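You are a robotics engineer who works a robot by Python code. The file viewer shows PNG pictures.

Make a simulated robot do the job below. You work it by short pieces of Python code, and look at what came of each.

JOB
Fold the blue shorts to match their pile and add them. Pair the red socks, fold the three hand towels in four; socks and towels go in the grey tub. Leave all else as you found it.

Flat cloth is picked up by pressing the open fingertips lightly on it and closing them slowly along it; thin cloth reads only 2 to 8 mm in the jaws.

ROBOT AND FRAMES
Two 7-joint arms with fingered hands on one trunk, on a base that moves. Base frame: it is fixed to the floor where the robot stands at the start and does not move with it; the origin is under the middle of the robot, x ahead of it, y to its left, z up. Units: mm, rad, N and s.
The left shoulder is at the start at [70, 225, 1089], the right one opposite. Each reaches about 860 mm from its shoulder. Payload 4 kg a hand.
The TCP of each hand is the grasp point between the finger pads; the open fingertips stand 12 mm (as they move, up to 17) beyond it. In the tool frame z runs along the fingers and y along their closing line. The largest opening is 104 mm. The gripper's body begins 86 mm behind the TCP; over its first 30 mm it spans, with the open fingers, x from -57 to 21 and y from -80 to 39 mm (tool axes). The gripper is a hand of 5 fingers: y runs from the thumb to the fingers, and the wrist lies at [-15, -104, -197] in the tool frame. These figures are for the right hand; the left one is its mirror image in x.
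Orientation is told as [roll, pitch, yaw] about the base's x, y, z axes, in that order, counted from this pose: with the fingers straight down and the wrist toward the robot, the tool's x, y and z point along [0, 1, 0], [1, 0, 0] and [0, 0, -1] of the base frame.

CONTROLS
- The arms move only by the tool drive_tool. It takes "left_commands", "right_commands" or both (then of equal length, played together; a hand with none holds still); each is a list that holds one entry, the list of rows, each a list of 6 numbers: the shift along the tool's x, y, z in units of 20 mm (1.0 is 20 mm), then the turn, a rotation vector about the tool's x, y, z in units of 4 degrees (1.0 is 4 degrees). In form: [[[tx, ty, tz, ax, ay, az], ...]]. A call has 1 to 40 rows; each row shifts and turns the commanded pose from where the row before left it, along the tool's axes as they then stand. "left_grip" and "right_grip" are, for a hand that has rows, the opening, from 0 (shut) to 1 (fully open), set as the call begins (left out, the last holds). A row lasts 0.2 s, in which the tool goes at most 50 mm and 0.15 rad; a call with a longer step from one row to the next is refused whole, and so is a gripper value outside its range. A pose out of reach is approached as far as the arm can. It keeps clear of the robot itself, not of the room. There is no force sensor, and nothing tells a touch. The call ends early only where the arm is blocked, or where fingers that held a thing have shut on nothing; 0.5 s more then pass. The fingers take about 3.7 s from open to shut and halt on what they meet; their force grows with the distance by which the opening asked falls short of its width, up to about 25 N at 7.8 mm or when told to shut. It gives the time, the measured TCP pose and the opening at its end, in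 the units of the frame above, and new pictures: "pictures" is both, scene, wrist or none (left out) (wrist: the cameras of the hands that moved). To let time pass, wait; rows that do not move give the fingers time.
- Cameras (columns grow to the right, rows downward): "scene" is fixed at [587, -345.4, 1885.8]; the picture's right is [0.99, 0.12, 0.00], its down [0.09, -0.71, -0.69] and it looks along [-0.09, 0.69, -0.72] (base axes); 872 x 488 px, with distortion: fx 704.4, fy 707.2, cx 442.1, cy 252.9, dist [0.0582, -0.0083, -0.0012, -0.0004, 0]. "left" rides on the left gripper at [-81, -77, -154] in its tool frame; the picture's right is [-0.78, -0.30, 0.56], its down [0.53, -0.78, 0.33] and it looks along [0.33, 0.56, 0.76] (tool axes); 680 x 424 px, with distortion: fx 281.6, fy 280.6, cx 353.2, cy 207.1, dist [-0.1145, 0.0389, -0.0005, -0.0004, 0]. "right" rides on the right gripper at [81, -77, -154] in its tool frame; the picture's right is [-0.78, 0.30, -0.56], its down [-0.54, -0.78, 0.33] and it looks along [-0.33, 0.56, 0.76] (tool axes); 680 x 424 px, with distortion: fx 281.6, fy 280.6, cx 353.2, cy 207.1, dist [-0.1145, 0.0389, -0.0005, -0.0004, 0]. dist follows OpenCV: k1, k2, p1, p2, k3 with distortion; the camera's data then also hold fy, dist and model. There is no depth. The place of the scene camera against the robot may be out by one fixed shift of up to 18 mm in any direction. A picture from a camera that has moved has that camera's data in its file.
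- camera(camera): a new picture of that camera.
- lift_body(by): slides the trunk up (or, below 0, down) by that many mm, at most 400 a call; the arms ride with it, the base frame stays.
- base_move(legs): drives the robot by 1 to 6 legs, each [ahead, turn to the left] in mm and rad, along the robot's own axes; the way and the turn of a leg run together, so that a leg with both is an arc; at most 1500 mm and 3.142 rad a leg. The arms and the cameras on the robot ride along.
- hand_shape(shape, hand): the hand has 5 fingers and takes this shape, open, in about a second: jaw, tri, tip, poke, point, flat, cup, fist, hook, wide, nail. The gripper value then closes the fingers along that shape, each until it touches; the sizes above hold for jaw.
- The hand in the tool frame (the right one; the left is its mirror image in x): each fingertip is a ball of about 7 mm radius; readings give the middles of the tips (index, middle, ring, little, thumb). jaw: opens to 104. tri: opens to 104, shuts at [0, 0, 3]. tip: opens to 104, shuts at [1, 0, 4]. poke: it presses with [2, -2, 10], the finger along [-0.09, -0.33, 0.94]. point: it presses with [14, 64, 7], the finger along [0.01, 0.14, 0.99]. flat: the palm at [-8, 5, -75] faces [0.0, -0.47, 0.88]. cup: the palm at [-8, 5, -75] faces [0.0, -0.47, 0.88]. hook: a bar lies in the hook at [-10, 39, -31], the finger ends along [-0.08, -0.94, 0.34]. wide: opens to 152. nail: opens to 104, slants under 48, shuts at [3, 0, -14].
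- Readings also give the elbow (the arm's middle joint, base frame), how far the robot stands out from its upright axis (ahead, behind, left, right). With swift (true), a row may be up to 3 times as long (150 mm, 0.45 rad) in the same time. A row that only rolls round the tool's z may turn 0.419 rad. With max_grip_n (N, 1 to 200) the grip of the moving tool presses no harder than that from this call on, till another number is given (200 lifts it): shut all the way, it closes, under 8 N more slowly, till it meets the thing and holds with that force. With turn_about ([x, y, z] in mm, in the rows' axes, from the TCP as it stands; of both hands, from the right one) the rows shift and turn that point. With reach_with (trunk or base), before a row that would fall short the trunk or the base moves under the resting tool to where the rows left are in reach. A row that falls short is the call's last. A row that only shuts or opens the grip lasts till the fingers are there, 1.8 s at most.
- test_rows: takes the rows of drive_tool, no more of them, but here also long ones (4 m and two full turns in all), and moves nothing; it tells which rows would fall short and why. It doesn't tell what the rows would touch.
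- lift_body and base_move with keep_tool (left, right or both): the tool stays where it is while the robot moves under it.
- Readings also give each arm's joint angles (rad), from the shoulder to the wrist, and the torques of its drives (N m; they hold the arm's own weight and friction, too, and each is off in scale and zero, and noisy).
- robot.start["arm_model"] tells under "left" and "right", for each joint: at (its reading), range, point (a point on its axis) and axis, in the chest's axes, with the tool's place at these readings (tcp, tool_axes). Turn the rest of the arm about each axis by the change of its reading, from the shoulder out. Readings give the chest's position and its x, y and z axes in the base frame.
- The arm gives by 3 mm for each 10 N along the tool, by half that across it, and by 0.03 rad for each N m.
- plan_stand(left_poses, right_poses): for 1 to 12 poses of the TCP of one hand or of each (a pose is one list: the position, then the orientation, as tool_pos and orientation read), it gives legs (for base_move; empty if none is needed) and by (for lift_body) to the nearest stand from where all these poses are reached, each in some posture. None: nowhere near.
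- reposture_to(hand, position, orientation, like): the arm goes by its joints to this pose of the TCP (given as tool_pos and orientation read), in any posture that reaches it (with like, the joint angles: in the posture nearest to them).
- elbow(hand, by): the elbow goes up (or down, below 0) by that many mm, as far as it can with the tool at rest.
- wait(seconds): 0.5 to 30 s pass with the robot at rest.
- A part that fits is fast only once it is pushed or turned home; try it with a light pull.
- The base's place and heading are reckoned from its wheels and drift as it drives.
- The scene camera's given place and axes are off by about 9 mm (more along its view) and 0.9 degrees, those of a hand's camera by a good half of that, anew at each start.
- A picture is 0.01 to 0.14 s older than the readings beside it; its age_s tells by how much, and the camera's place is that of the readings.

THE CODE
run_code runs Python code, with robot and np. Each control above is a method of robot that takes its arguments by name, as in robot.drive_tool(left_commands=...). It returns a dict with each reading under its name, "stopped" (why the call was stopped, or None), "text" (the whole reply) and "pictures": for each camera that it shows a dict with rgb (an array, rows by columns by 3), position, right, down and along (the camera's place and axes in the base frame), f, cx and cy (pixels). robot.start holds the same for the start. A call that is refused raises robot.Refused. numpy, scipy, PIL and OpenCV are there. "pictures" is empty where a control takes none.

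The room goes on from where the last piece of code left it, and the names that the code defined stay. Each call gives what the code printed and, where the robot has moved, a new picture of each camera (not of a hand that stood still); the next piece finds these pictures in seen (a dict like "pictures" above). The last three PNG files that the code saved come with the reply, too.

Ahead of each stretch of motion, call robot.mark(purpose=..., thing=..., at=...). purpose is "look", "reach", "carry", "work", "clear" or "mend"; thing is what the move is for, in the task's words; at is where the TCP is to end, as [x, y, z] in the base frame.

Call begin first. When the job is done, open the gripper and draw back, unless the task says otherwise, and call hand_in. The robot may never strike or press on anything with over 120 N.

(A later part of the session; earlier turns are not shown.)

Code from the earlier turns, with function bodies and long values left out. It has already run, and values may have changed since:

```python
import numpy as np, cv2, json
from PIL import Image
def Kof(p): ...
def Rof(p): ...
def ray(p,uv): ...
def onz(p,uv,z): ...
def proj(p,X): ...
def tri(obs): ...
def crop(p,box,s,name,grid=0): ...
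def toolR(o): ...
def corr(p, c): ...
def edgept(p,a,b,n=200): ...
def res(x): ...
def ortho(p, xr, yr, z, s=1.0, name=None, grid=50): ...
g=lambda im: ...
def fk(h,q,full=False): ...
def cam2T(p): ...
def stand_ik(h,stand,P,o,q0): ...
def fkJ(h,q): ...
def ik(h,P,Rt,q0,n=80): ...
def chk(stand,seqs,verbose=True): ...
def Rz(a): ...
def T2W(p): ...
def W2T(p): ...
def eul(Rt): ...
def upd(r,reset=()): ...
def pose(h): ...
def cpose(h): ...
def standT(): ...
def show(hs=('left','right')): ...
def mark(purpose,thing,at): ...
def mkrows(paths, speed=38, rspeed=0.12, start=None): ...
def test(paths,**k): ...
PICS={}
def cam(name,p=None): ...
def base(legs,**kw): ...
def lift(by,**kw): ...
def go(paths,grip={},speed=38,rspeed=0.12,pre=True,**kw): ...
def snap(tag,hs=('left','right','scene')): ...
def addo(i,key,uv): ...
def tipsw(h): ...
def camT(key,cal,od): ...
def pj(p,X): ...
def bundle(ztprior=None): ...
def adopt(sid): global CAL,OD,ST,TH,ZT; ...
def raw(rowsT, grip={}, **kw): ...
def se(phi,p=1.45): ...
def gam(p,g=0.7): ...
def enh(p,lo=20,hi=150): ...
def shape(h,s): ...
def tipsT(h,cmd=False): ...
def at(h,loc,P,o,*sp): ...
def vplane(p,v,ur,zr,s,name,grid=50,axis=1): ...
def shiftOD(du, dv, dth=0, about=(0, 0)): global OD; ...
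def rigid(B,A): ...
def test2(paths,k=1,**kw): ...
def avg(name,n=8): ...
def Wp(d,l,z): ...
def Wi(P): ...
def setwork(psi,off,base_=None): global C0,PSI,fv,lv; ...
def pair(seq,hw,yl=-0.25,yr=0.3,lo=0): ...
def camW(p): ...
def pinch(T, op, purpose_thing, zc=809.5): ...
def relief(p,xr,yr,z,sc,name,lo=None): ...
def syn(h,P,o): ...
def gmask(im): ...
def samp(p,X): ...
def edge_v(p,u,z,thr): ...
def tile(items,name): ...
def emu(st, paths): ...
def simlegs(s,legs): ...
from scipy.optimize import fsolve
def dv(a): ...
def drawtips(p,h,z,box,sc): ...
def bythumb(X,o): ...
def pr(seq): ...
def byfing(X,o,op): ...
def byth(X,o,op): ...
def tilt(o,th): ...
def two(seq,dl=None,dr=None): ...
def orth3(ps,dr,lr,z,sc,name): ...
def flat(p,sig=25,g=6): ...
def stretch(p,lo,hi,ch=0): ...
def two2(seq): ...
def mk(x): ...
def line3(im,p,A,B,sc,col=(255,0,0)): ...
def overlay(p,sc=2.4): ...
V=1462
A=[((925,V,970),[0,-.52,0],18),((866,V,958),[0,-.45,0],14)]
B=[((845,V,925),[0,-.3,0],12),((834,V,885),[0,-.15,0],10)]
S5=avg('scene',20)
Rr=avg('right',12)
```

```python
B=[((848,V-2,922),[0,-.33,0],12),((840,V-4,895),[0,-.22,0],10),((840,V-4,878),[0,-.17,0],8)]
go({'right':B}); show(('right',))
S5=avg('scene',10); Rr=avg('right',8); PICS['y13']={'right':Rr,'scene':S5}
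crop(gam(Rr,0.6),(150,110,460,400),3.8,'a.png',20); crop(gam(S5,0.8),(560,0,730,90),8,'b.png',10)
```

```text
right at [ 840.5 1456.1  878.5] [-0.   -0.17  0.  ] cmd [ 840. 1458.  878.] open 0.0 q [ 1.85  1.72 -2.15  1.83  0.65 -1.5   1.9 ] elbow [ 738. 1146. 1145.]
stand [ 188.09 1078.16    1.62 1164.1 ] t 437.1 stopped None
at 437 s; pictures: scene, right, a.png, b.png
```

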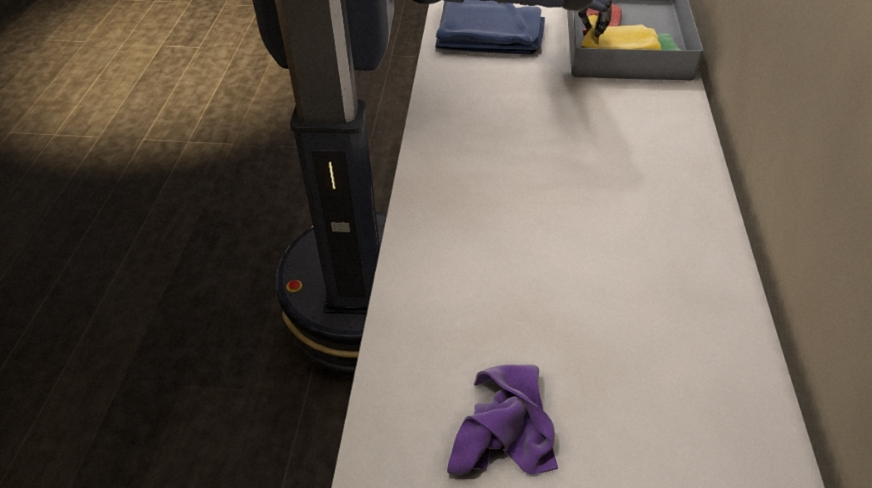

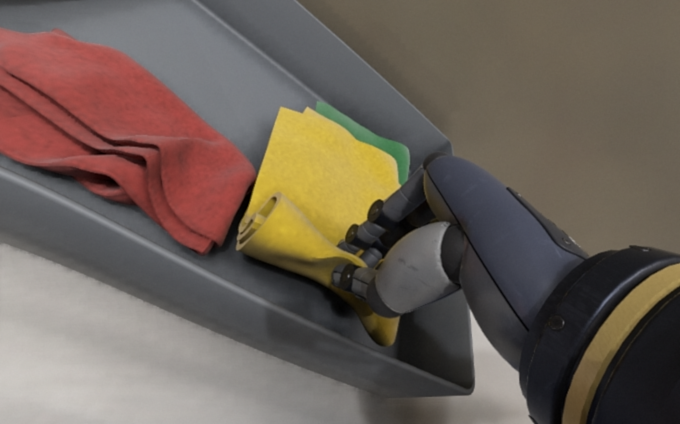

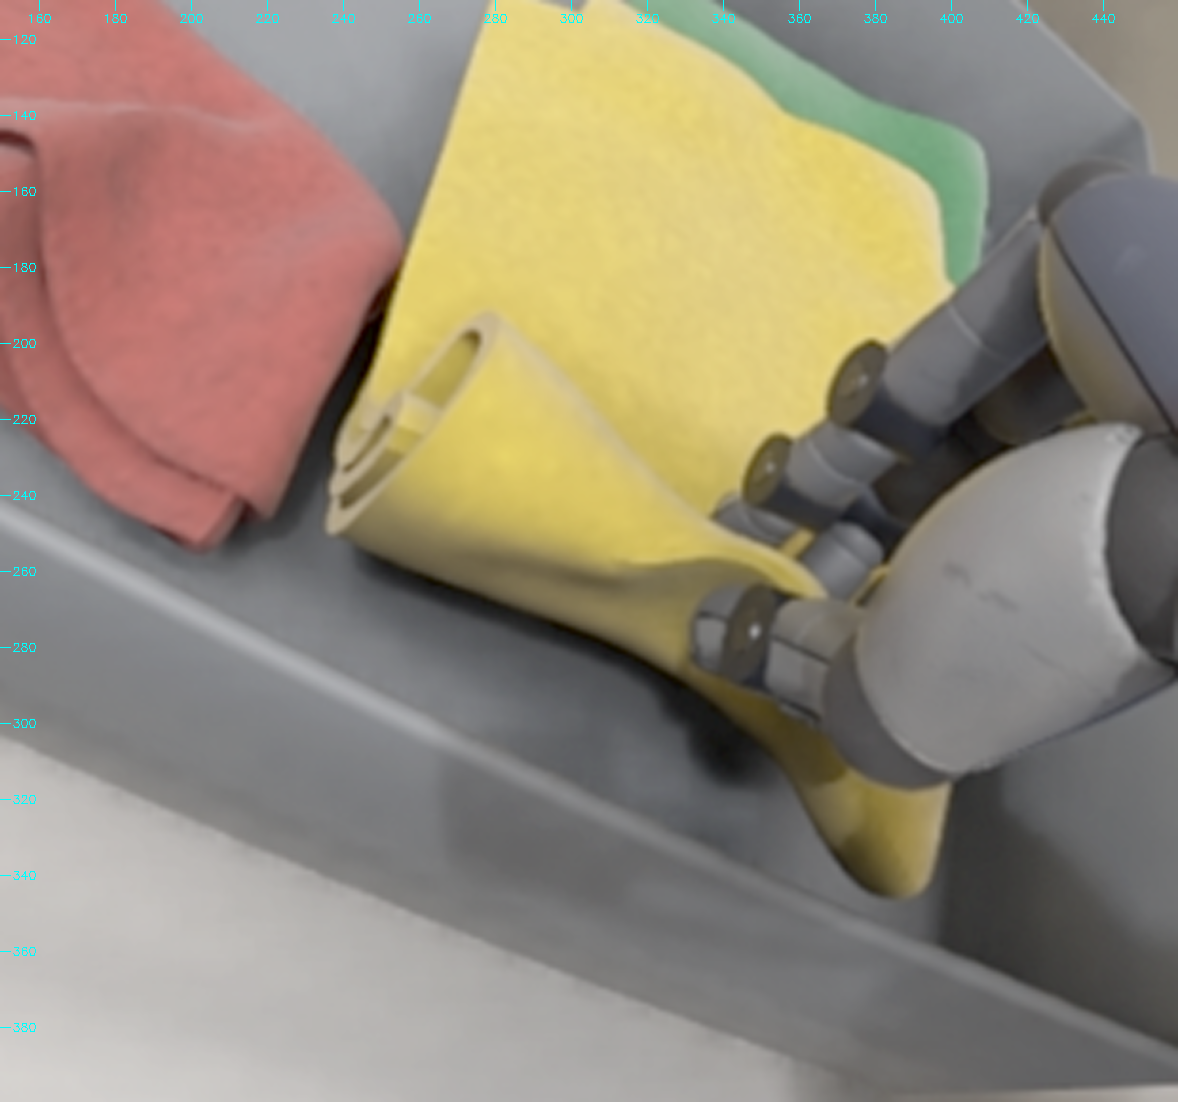

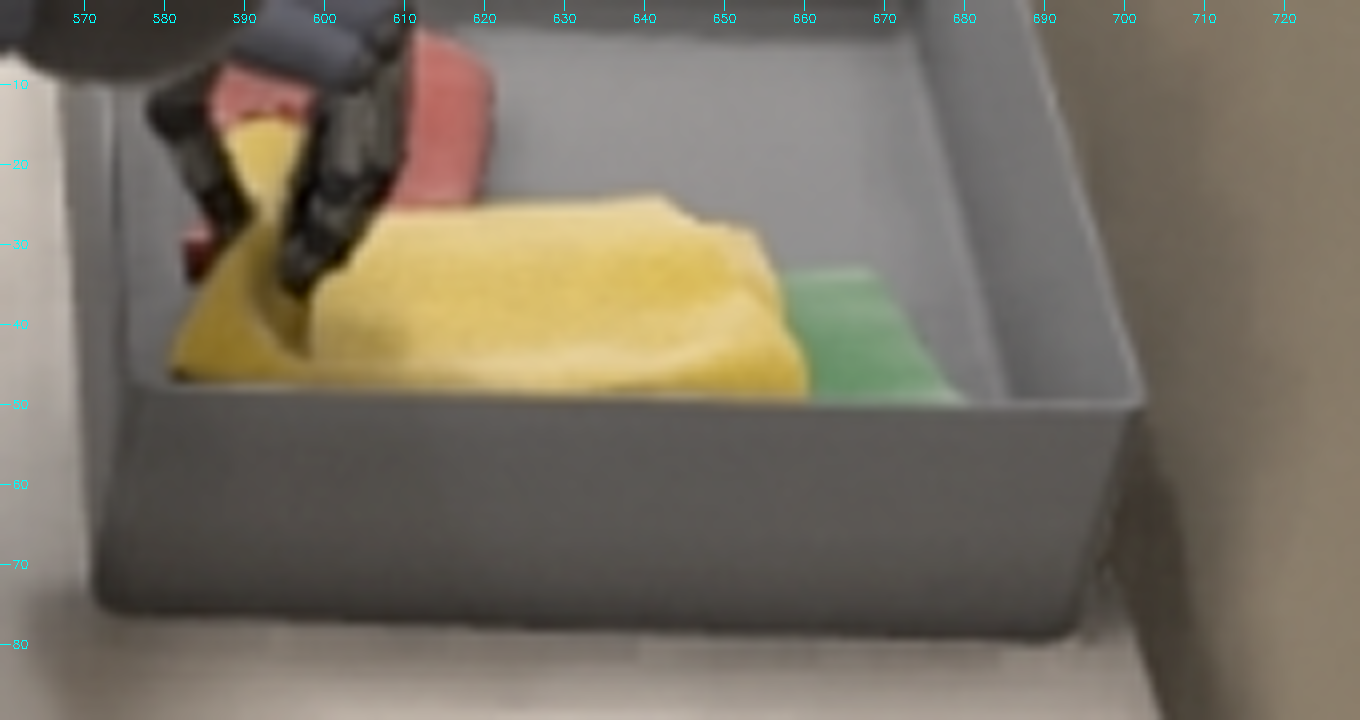

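```python
mark('clear','yellow hand towel',(860,1470,1010))
raw({'right':[[1,0,0],[1.5,0,1],[1.5,0,2],[1,0,4]]},grip={'right':26})
go({'right':[((848,1460,915),[0,-.12,0],14),((880,1470,1010),[0,0,0],24)]})
show(('right',)); S5=avg('scene',10); Rr=avg('right',8); PICS['y14']={'right':Rr,'scene':S5}
crop(gam(Rr,0.7),(150,130,460,424),3.8,'a.png',20); crop(gam(S5,0.8),(560,0,730,90),8,'b.png',10)
```

```text
right at [ 880.1 1468.2 1011.5] [0. 0. 0.] cmd [ 880. 1470. 1010.] open 25.8 q [ 1.98  1.71 -1.78  1.61  0.87 -1.69  1.41] elbow [ 739. 1150. 1150.]
stand [ 188.09 1078.16    1.62 1164.1 ] t 440.5 stopped None
at 441 s; pictures: scene, right, a.png, b.png
```

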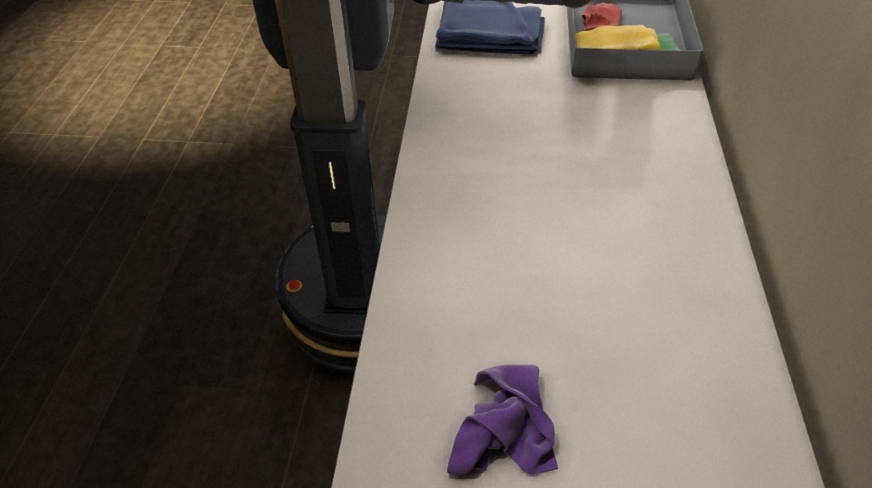

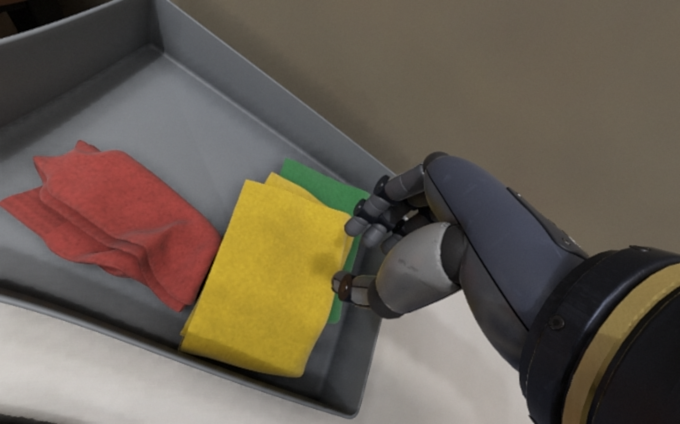

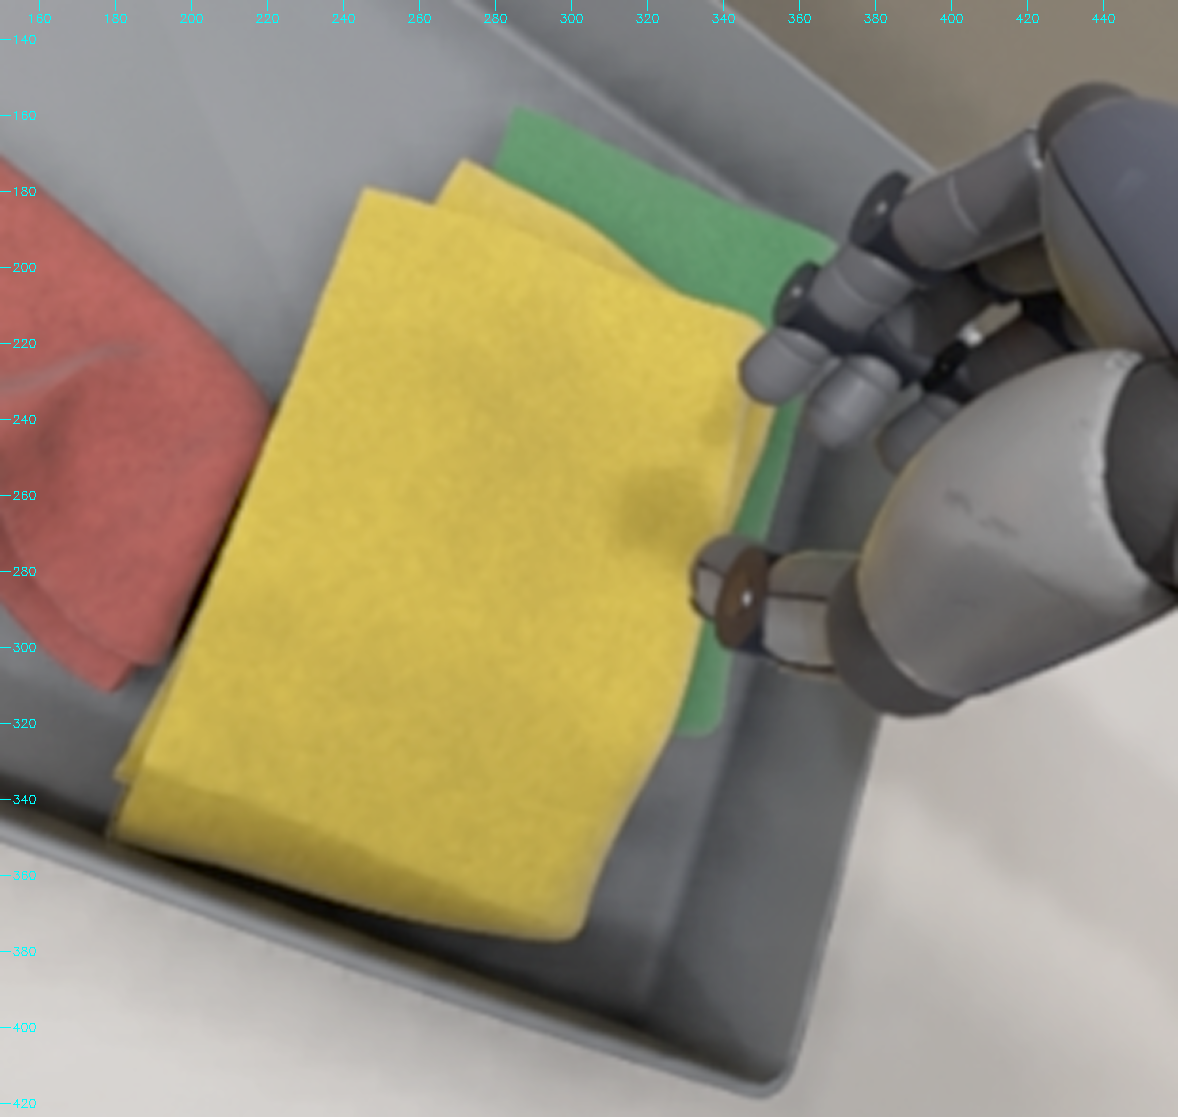

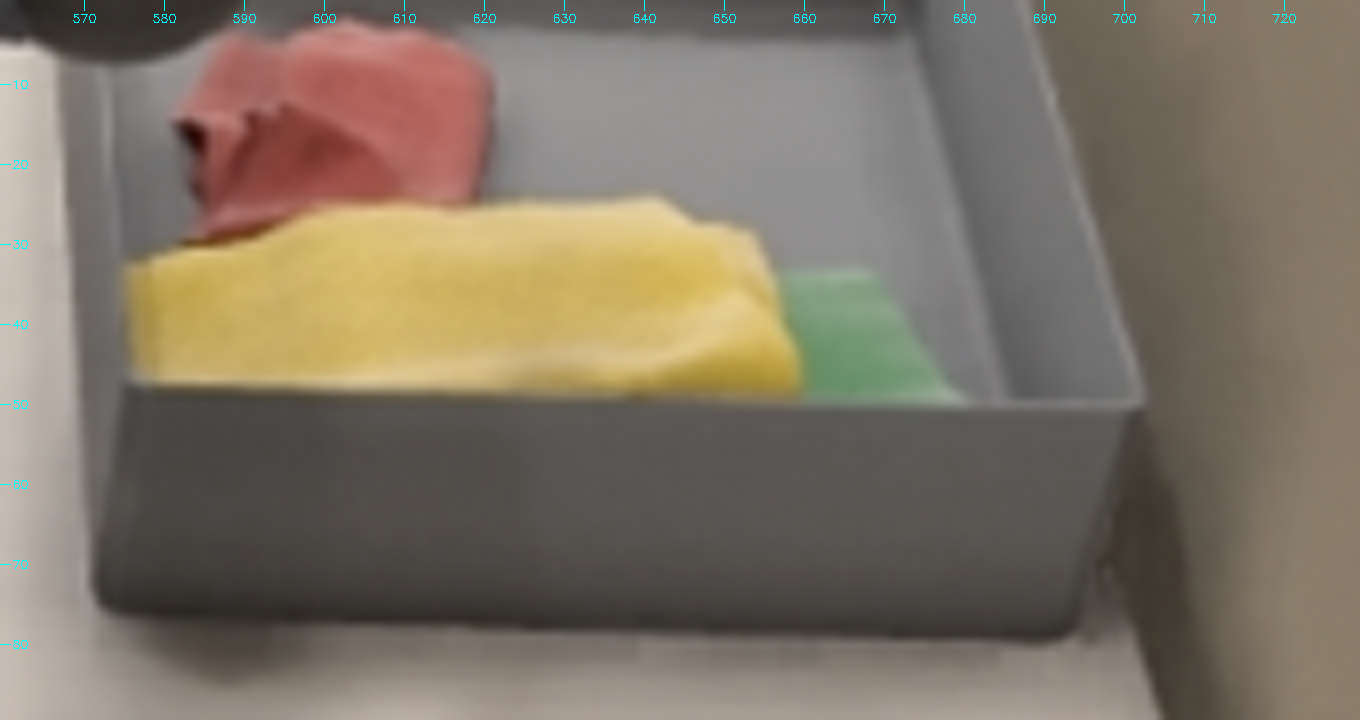

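```python
S6=avg('scene',16); PICS['p0']={'scene':S6}
crop(gam(S6,0.6),(435,352,570,488),9,'a.png',10)
tile([(gam(PICS['y1']['right'],0.55),(0,0,260,130),4.5),(gam(PICS['y1']['left'],0.55),(590,0,680,350),2.8)],'b.png')
crop(gam(PICS['y0']['right'],0.55),(80,220,340,424),5,'c.png',20)
print(PICS.keys())
```

```text
dict_keys(['pile', 's1', 'g1', 'f1', 'f1b', 'p2', 'h2', 'h3', 'd1', 'k0', 'k1', 'k2', 'k3', 'g0', 'g2', 'g3', 'g4', 'g5', 'g6', 'g7', 'g8', 'g9', 'g10', 'g11', 'g12', 'g13', 'sc', 'blk', 'y0', 'y1', 'y2', 'y3', 'y4', 'y5', 'y6', 'y7', 'y8', 'y9', 'y10', 'y11', 'y12', 'y13', 'y14', 'p0'])
at 441 s; pictures: a.png, b.png, c.png
```

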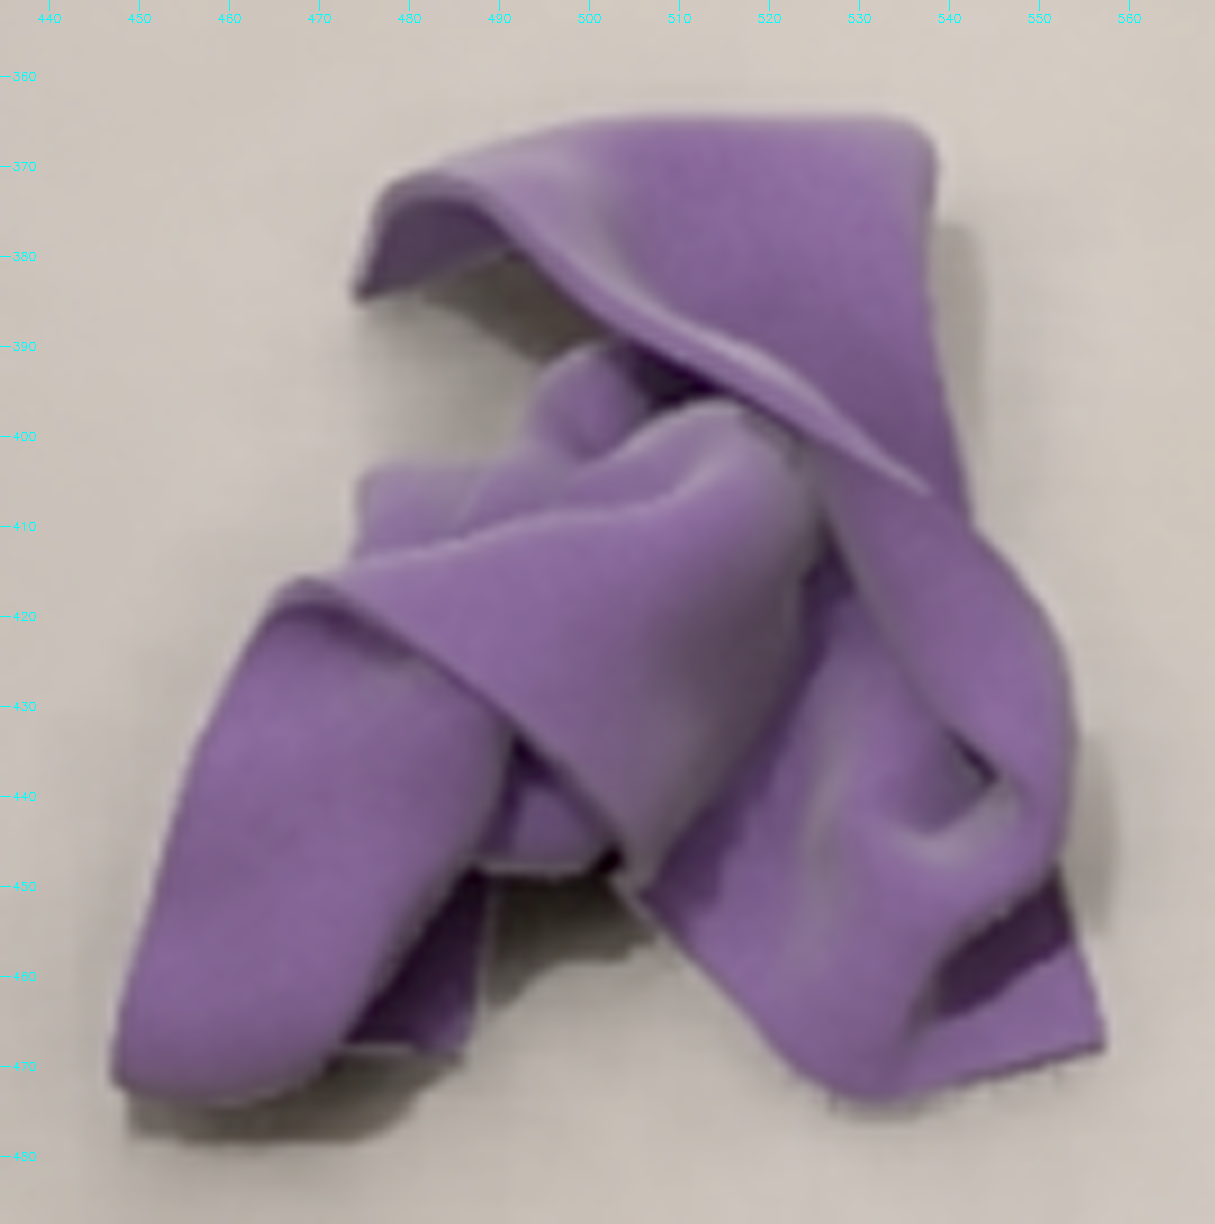

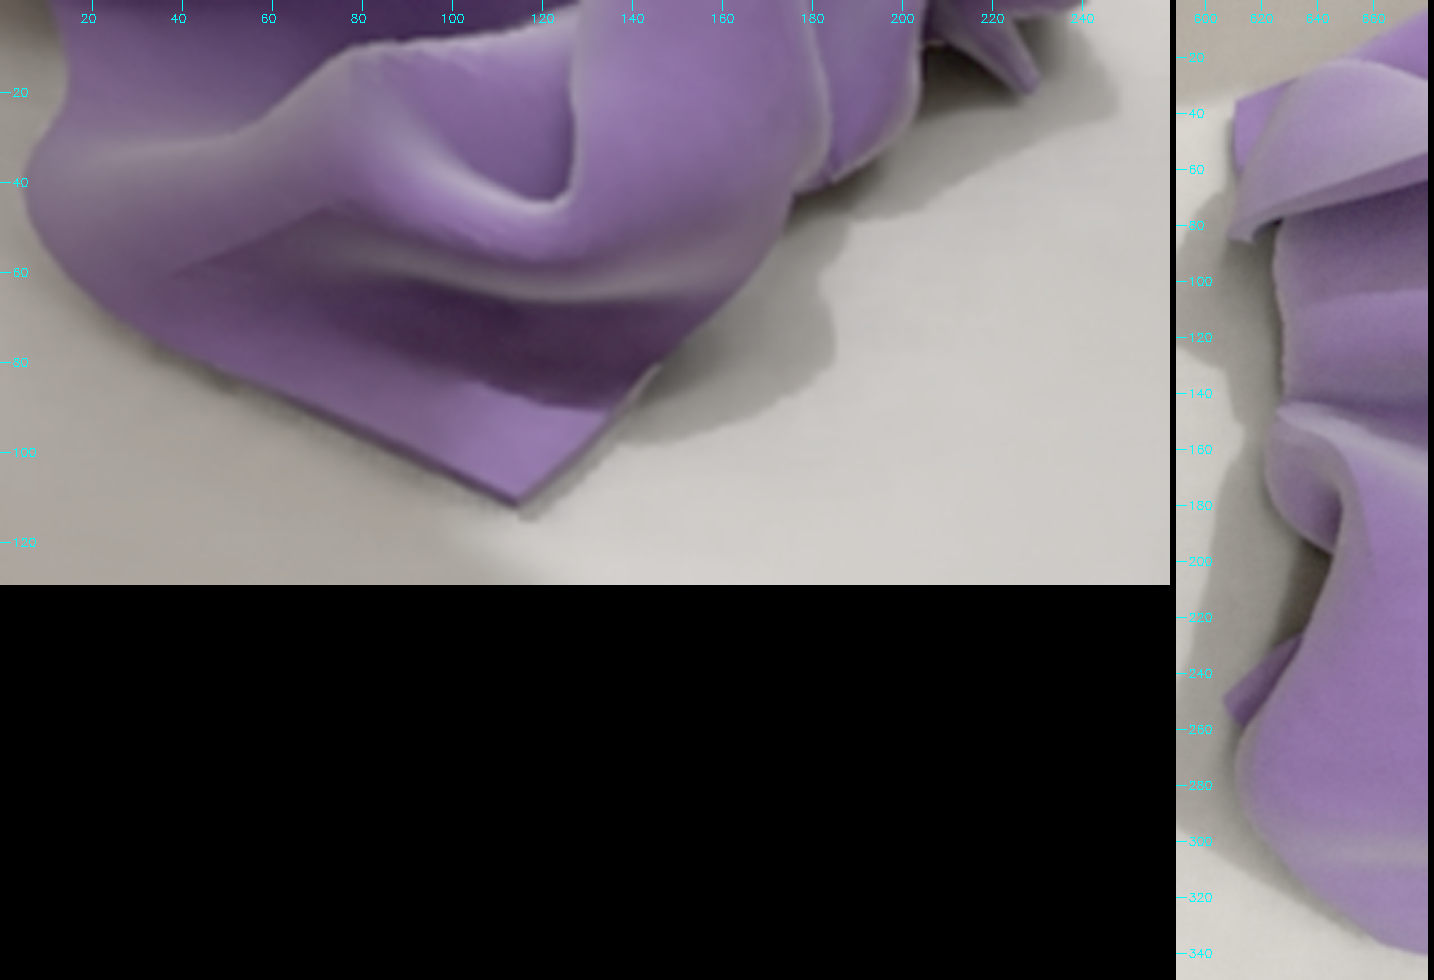

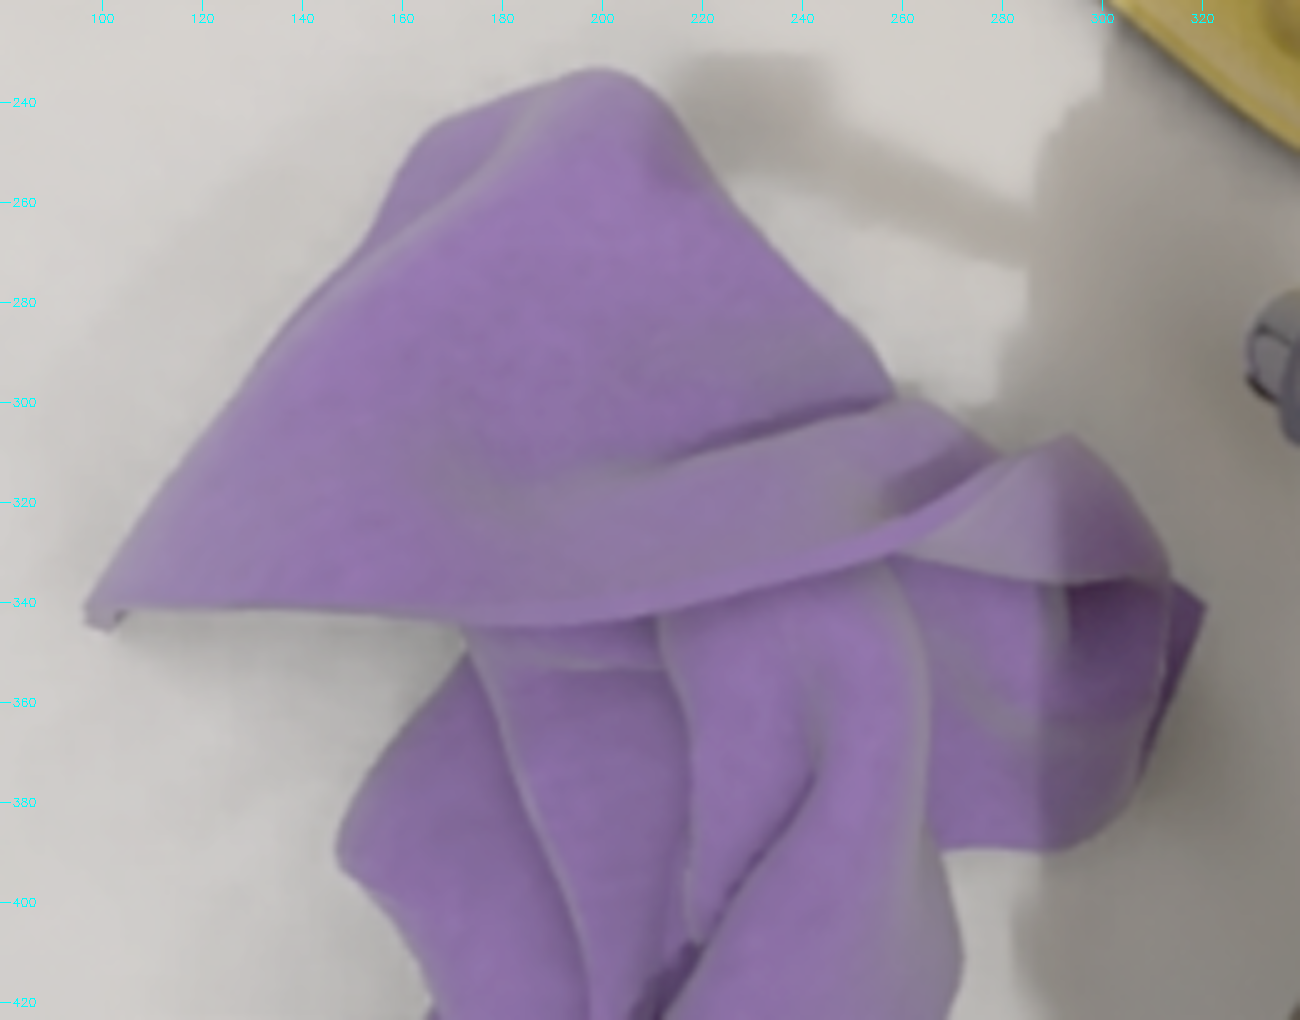

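```python
Ry0=PICS['y0']['right']; print(Ry0['position'])
from scipy.optimize import minimize_scalar
def match(pa,uv,pb,poly,zr=(795,880)):
    poly=np.array(poly,float); best=[]
    for z in np.arange(zr[0],zr[1],0.5):
        X=onz(pa,uv,z); q=pj(pb,X); dmin=1e9
        for A,B in zip(poly[:-1],poly[1:]):
            t=np.clip((q-A)@(B-A)/((B-A)@(B-A)),0,1); dmin=min(dmin,np.linalg.norm(q-A-t*(B-A)))
        best.append((dmin,z,X))
    d,z,X=min(best,key=lambda t:t[0]); return X.round(),round(d,1)
edgeR=[(101,345),(97,343),(100,341),(140,341),(180,344.5),(212,342),(258,330),(280,312),(294,307)]
for uv in [(474,384.5),(476,378),(479,373.5),(484,372.5),(490,376),(497,383),(505,389),(515,395),(525,402)]:
    print(uv,match(S6,uv,Ry0,edgeR))
print('P3?',tri([(PICS['y1']['right'],(229,20)),(PICS['y1']['left'],(607,250))]))
print('P2',tri([(PICS['y1']['right'],(114,110)),(S6,(557,468))]))
print('tube tip',tri([(PICS['y1']['left'],(610,83)),(Ry0,(294,307))]))
ortho(gam(Ry0,0.6),(520,740),(140,400),815,4,'a.png',20);
for hd in (-0.6,-0.45,-0.3,-0.15):
    for v in (440,480,520,560):
        st=(262,v,hd,1165)
        eL=chk(st,{'left':[((600,400,920),[0,0,-0.9]),((578,322,812),[0,0,-1.3])]},False)
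        eR=chk(st,{'right':[((650,200,920),[0,0,0.8]),((695,195,810),[0,0,1.65]),((700,150,820),[0,-0.35,1.65])]},False)
        print(hd,v,round(eL,1),round(eR,1))
```

```text
[ 602.13  311.45 1116.17]
(474, 384.5) (array([567., 324., 800.]), np.float64(0.4))
(476, 378) (array([570., 326., 818.]), np.float64(0.0))
(479, 373.5) (array([575., 322., 838.]), np.float64(0.2))
(484, 372.5) (array([584., 314., 854.]), np.float64(0.0))
(490, 376) (array([594., 302., 862.]), np.float64(0.1))
(497, 383) (array([607., 287., 865.]), np.float64(0.2))
(505, 389) (array([620., 275., 867.]), np.float64(0.2))
(515, 395) (array([637., 264., 868.]), np.float64(0.0))
(525, 402) (array([654., 254., 865.]), np.float64(0.0))
P3? (array([683.1 , 329.87, 804.52]), [0.6670199394256751, 0.6670199394255405])
P2 (array([709.95, 176.76, 804.71]), [2.937030437273362, 2.9370304372733522])
tube tip (array([703.74, 234.98, 825.83]), [0.06682055466077555, 0.06682055466082135])
-0.6 440 174.7 0.0
-0.6 480 117.4 0.0
-0.6 520 64.4 4.7
-0.6 560 13.2 18.2
-0.45 440 108.7 0.0
-0.45 480 62.0 0.0
-0.45 520 14.6 0.0
-0.45 560 0.0 0.0
-0.3 440 54.1 0.0
-0.3 480 12.5 0.0
-0.3 520 0.0 0.0
-0.3 560 0.0 0.0
-0.15 440 5.2 0.0
-0.15 480 0.0 0.0
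-0.15 520 0.0 0.0
-0.15 560 0.0 0.0
at 441 s; pictures: a.png
```

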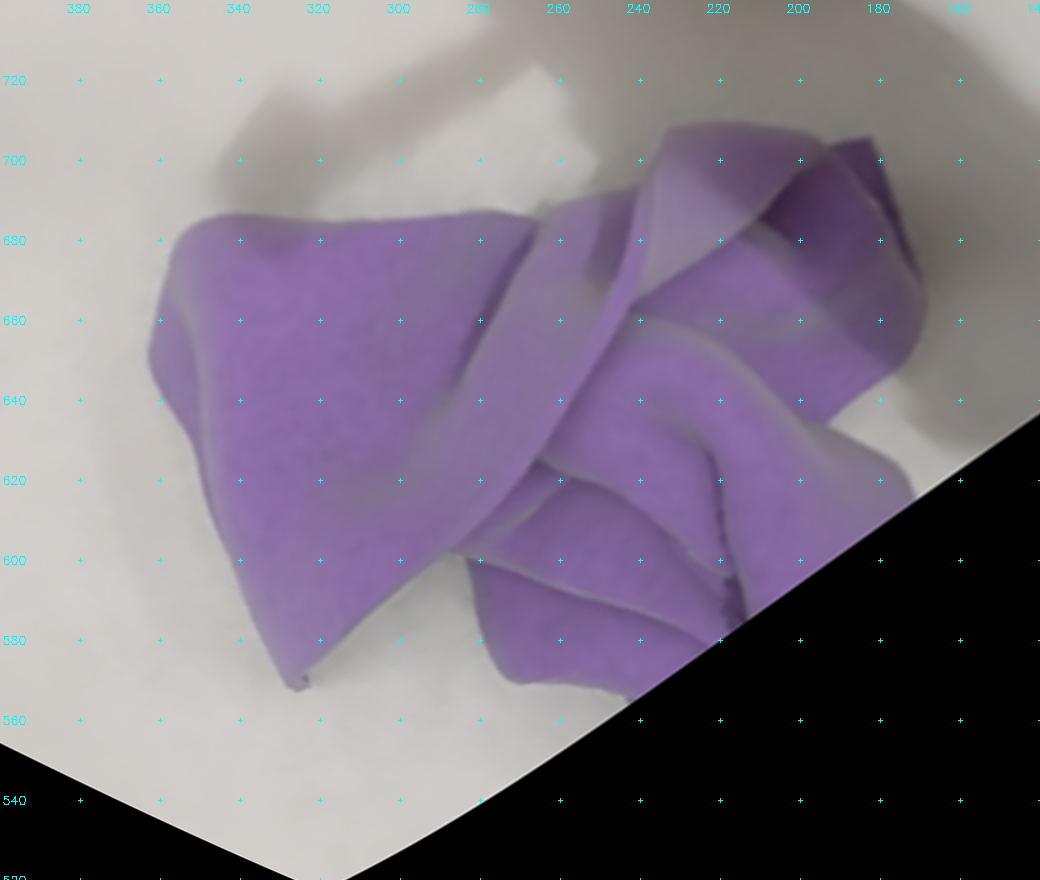

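```python
for ST3 in [(262,520,-0.18),(262,500,-0.25),(262,540,-0.12)]:
    trav={'left':[((740,700,950),[0,-0.1,-0.8]),((620,450,955),[0,0,-0.75])],'right':[((560,-60,1010),[0,0,-0.7]),((660,140,955),[0,0,0.9])]}
    rest={'left':[((585,335,890),[0,-0.1,-0.85]),((594,324,812),[0,-0.15,-0.87]),((594,324,812),[0,-0.15,-0.87])],
          'right':[((700,195,880),[0,-0.3,1.7]),((700,200,818),[0,-0.4,1.7]),((712,150,818),[0,-0.4,1.7])]}
    print(ST3); test2(emu(ST3,{h:trav[h]+rest[h] for h in trav}))
    print([e[0].round() for e in emu(ST3,trav)['right']],[e[0].round() for e in emu(ST3,trav)['left']])
```

```text
(262, 520, -0.18)
34 rows: every row is in reach
[array([ 687., 1498., 1010.]), array([ 469., 1551.,  955.])] [array([ -94., 1504.,  950.]), array([ 176., 1443.,  955.])]
(262, 500, -0.25)
35 rows: left hand would fall short: row 16, 17, 18, 19, 20, 21, 22, 23, 24, 25, 27 (row 16: joint 4 at its end (1 is at the shoulder); short by 17.0 mm and 0.0 rad; another posture of the arm reaches the last pose; with reach_with the robot looks for a place from which the rows are in reach)
[array([ 637., 1526., 1010.]), array([ 416., 1564.,  955.])] [array([-143., 1477.,  950.]), array([ 132., 1435.,  955.])]
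(262, 540, -0.12)
34 rows: every row is in reach
[array([ 731., 1471., 1010.]), array([ 517., 1537.,  955.])] [array([ -49., 1523.,  950.]), array([ 218., 1446.,  955.])]
at 441 s; pictures: scene
```

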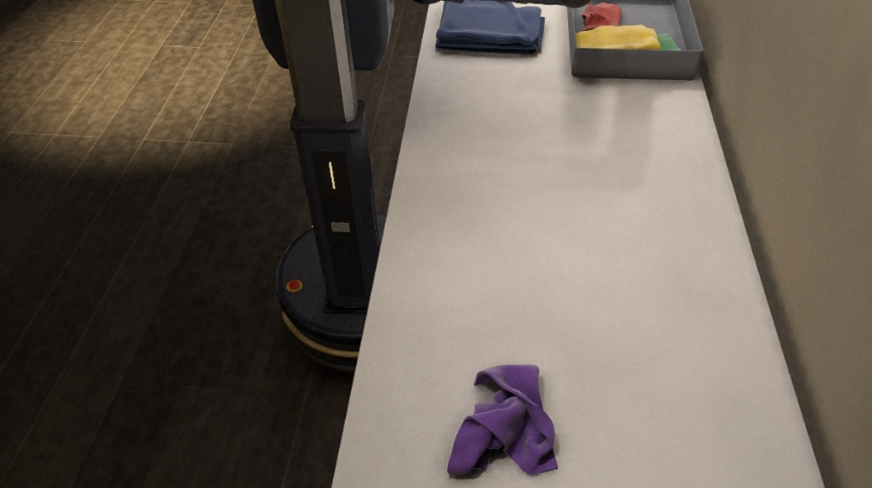

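```python
ST3=(252,535,-0.12)
trav={'left':[((740,700,950),[0,-0.1,-0.8]),((625,450,955),[0,0,-0.75])],'right':[((560,-60,1010),[0,0,-0.7]),((660,140,960),[0,0,0.9])]}
if test2(emu(ST3,{h:trav[h]+rest[h] for h in trav})):
    mark('reach','purple hand towel',(700,200,818))
    go(emu(ST3,trav),grip={'left':38,'right':34},speed=42,rspeed=0.135)
    s=standT()
    def mk(x): return [[x[0],0],[x[1],ST3[2]-s[2]]]
    x=fsolve(lambda x:simlegs(s,mk(x))[0][:2]-ST3[:2],[-570,60]); print(mk(x),simlegs(s,mk(x))[1])
    assert 0<x[1]<150
    base(mk(x)); show()
```

```text
34 rows: every row is in reach
[[np.float64(-578.5247998892692), 0], [np.float64(58.11678289682214), np.float64(-1.7365750785327738)]] [(215, 500, np.float64(1.62), 295), (252, 535, np.float64(-0.12), 289)]
left at [622.9 431.2 955.5] [ 0.   -0.   -0.75] cmd [622.9 431.2 955.5] open 38.0 q [ 1.81  0.36 -1.83  2.29  0.96 -1.16  1.49] elbow [ 664.  793. 1236.]
right at [659.4 119.7 961.7] [ 0.  -0.   0.9] cmd [659.4 119.7 961.7] open 32.7 q [ 1.99  1.48 -2.04  1.91  2.01 -0.99 -0.73] elbow [ 305.  -48. 1177.]
stand [ 251.6   513.71   -0.12 1165.2 ] t 453.5 stopped None
at 453 s; pictures: scene, right, left
```

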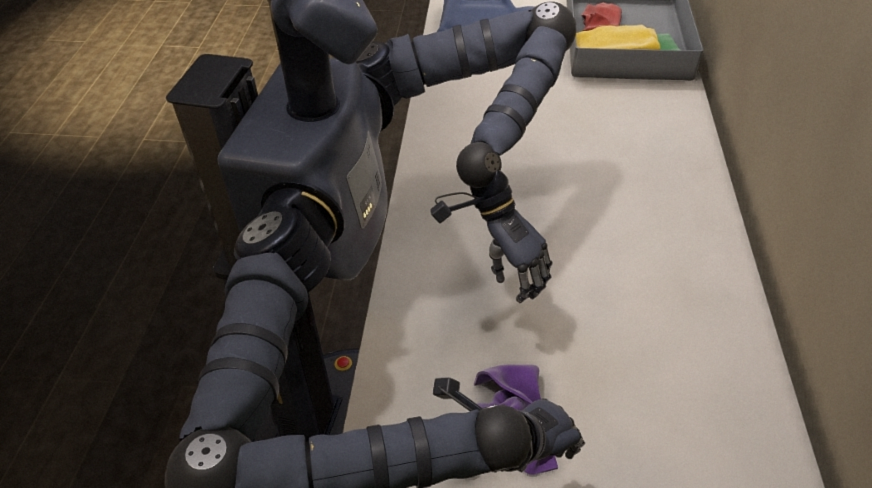

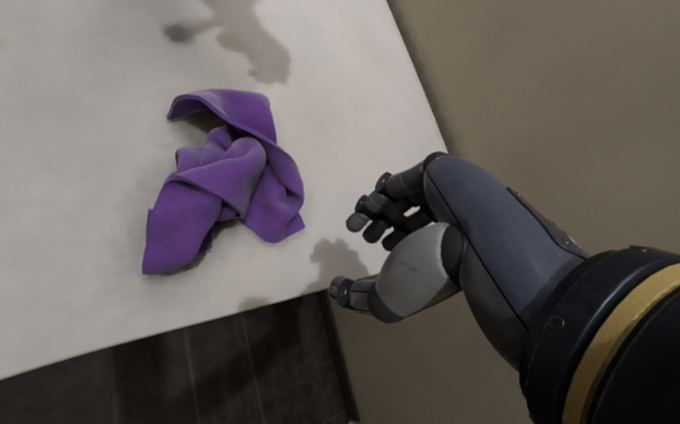

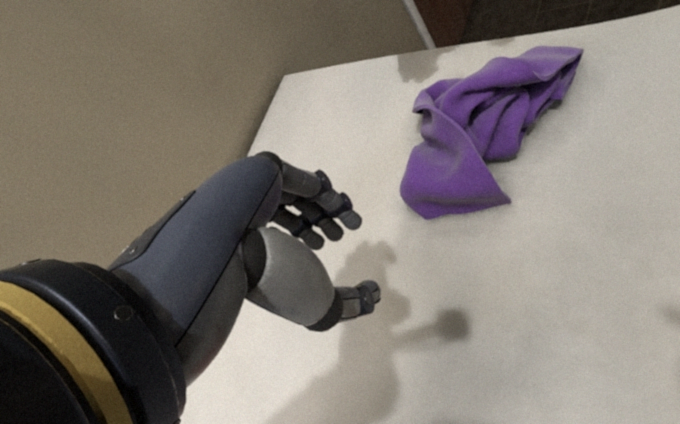

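```python
L=avg('left',12); Rr=avg('right',12)
crop(gam(L,0.6),(390,30,600,230),5.5,'a.png',20); crop(gam(Rr,0.55),(130,80,320,290),5.5,'b.png',20)
print('P1',onz(L,(510.5,203),801),onz(Rr,(168,120),801),'P2',onz(Rr,(305,227),803),'scene',onz(S6,(474,384.7),801),onz(S6,(557,467.7),803))
```

```text
P1 [569.94 327.14 801.  ] [570.77 325.83 801.  ] P2 [715.52 180.85 803.  ] scene [567.15 322.64 801.  ] [710.31 174.88 803.  ]
at 453 s; pictures: a.png, b.png
```

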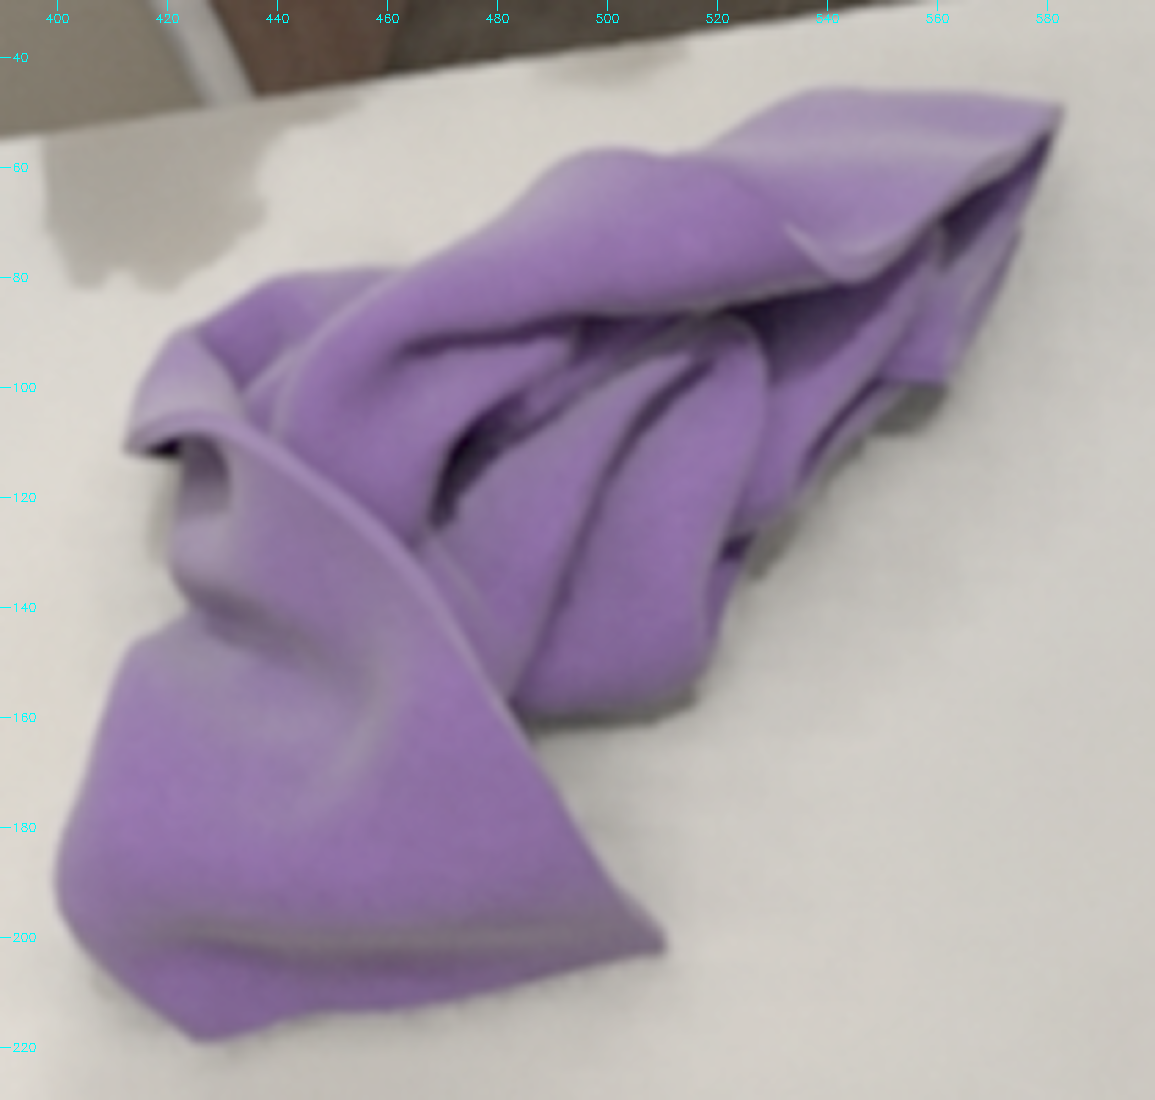

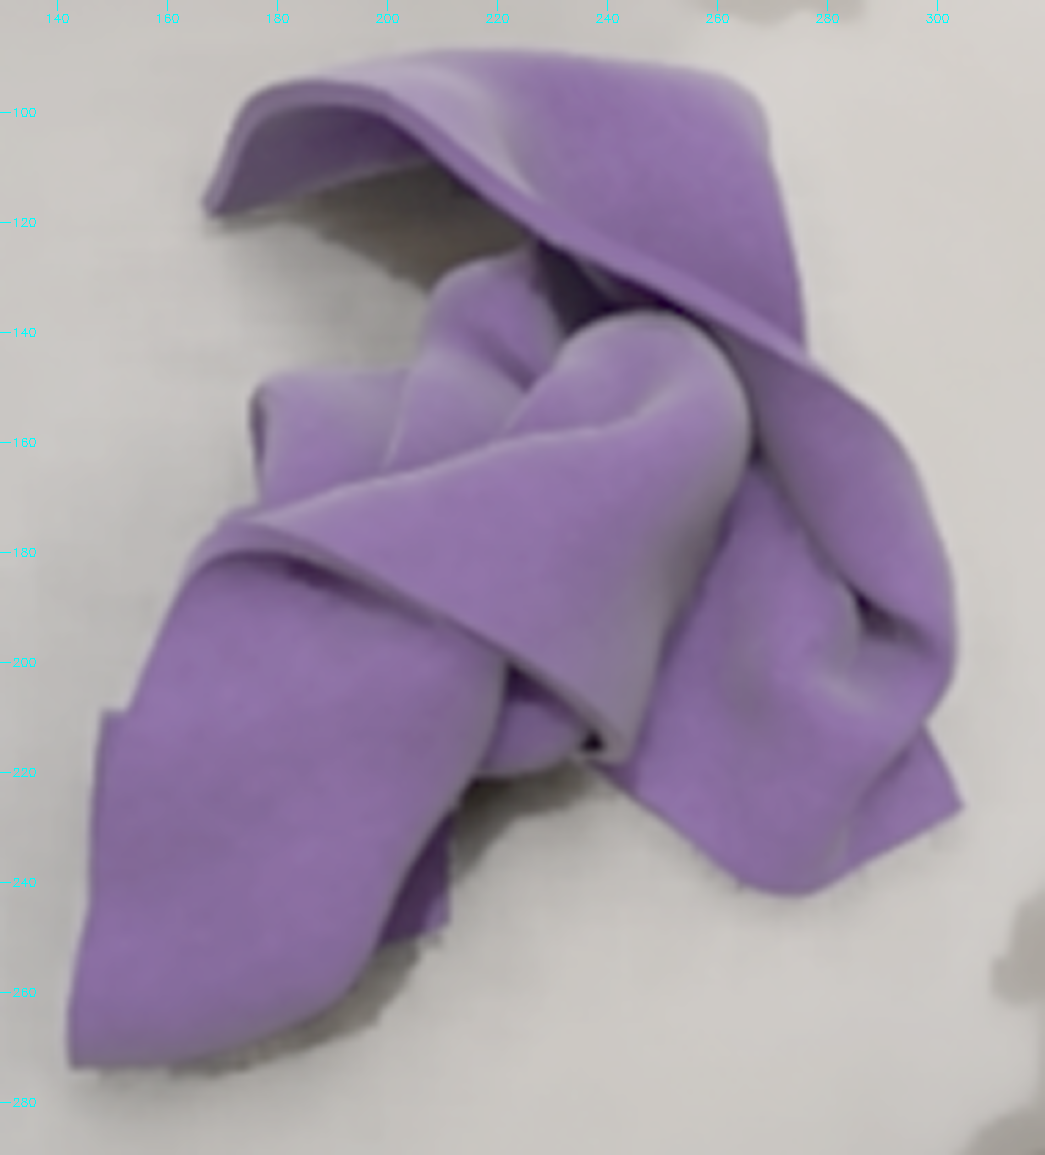

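```python
shiftOD(3.5,4)
PICS['p1']={'left':avg('left',6),'right':avg('right',6)}
oA=[0,-0.25,0.55]; thA=np.array([701.5,182,830])
oB=[-0.05,-0.35,1.7]; thB=np.array([738,146,807.5])
P={'left':[((596,372,925),[0,-0.05,-0.82]),((583,337,888),[0,-0.1,-0.87],20)],'right':[(byth(thA+[-8,-14,60],[0,-0.15,0.65],34),[0,-0.15,0.65]),(byth(thA,oA,34),oA,18)]}
rest={'left':[((594,324,812),[0,-0.15,-0.87])]*3,'right':[(byth([701.5,182,807.5],oA,34),oA),(byth(thB,oB,34),oB),(byth(thB,[0,-0.03,1.7],34),[0,-0.03,1.7])]}
if test2({h:P[h]+rest[h] for h in P}):
    go(P); show()
    L=avg('left',8); Rr=avg('right',8); PICS['p2b']={'left':L,'right':Rr}
    Image.fromarray(drawtips(gam(Rr,0.6),'right',804,(200,150,440,380),4.5)).save('a.png'); crop(gam(L,0.6),(280,110,520,340),4.5,'b.png',20)
```

```text
22 rows: every row is in reach
left at [582.6 337.  888.4] [ 0.   -0.1  -0.87] cmd [583. 337. 888.] open 38.0 q [ 1.61  0.07 -1.92  2.14  0.62 -1.19  1.62] elbow [ 671.  690. 1172.]
right at [721.4 193.7 838.6] [-0.   -0.25  0.55] cmd [721.1 194.  839. ] open 32.7 q [ 1.53  1.27 -2.06  1.96  1.02 -0.21  0.36] elbow [ 369.  -42. 1151.]
stand [ 248.    509.72   -0.12 1164.7 ] t 455.3 stopped None
at 455 s; pictures: scene, right, left, a.png, b.png
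```

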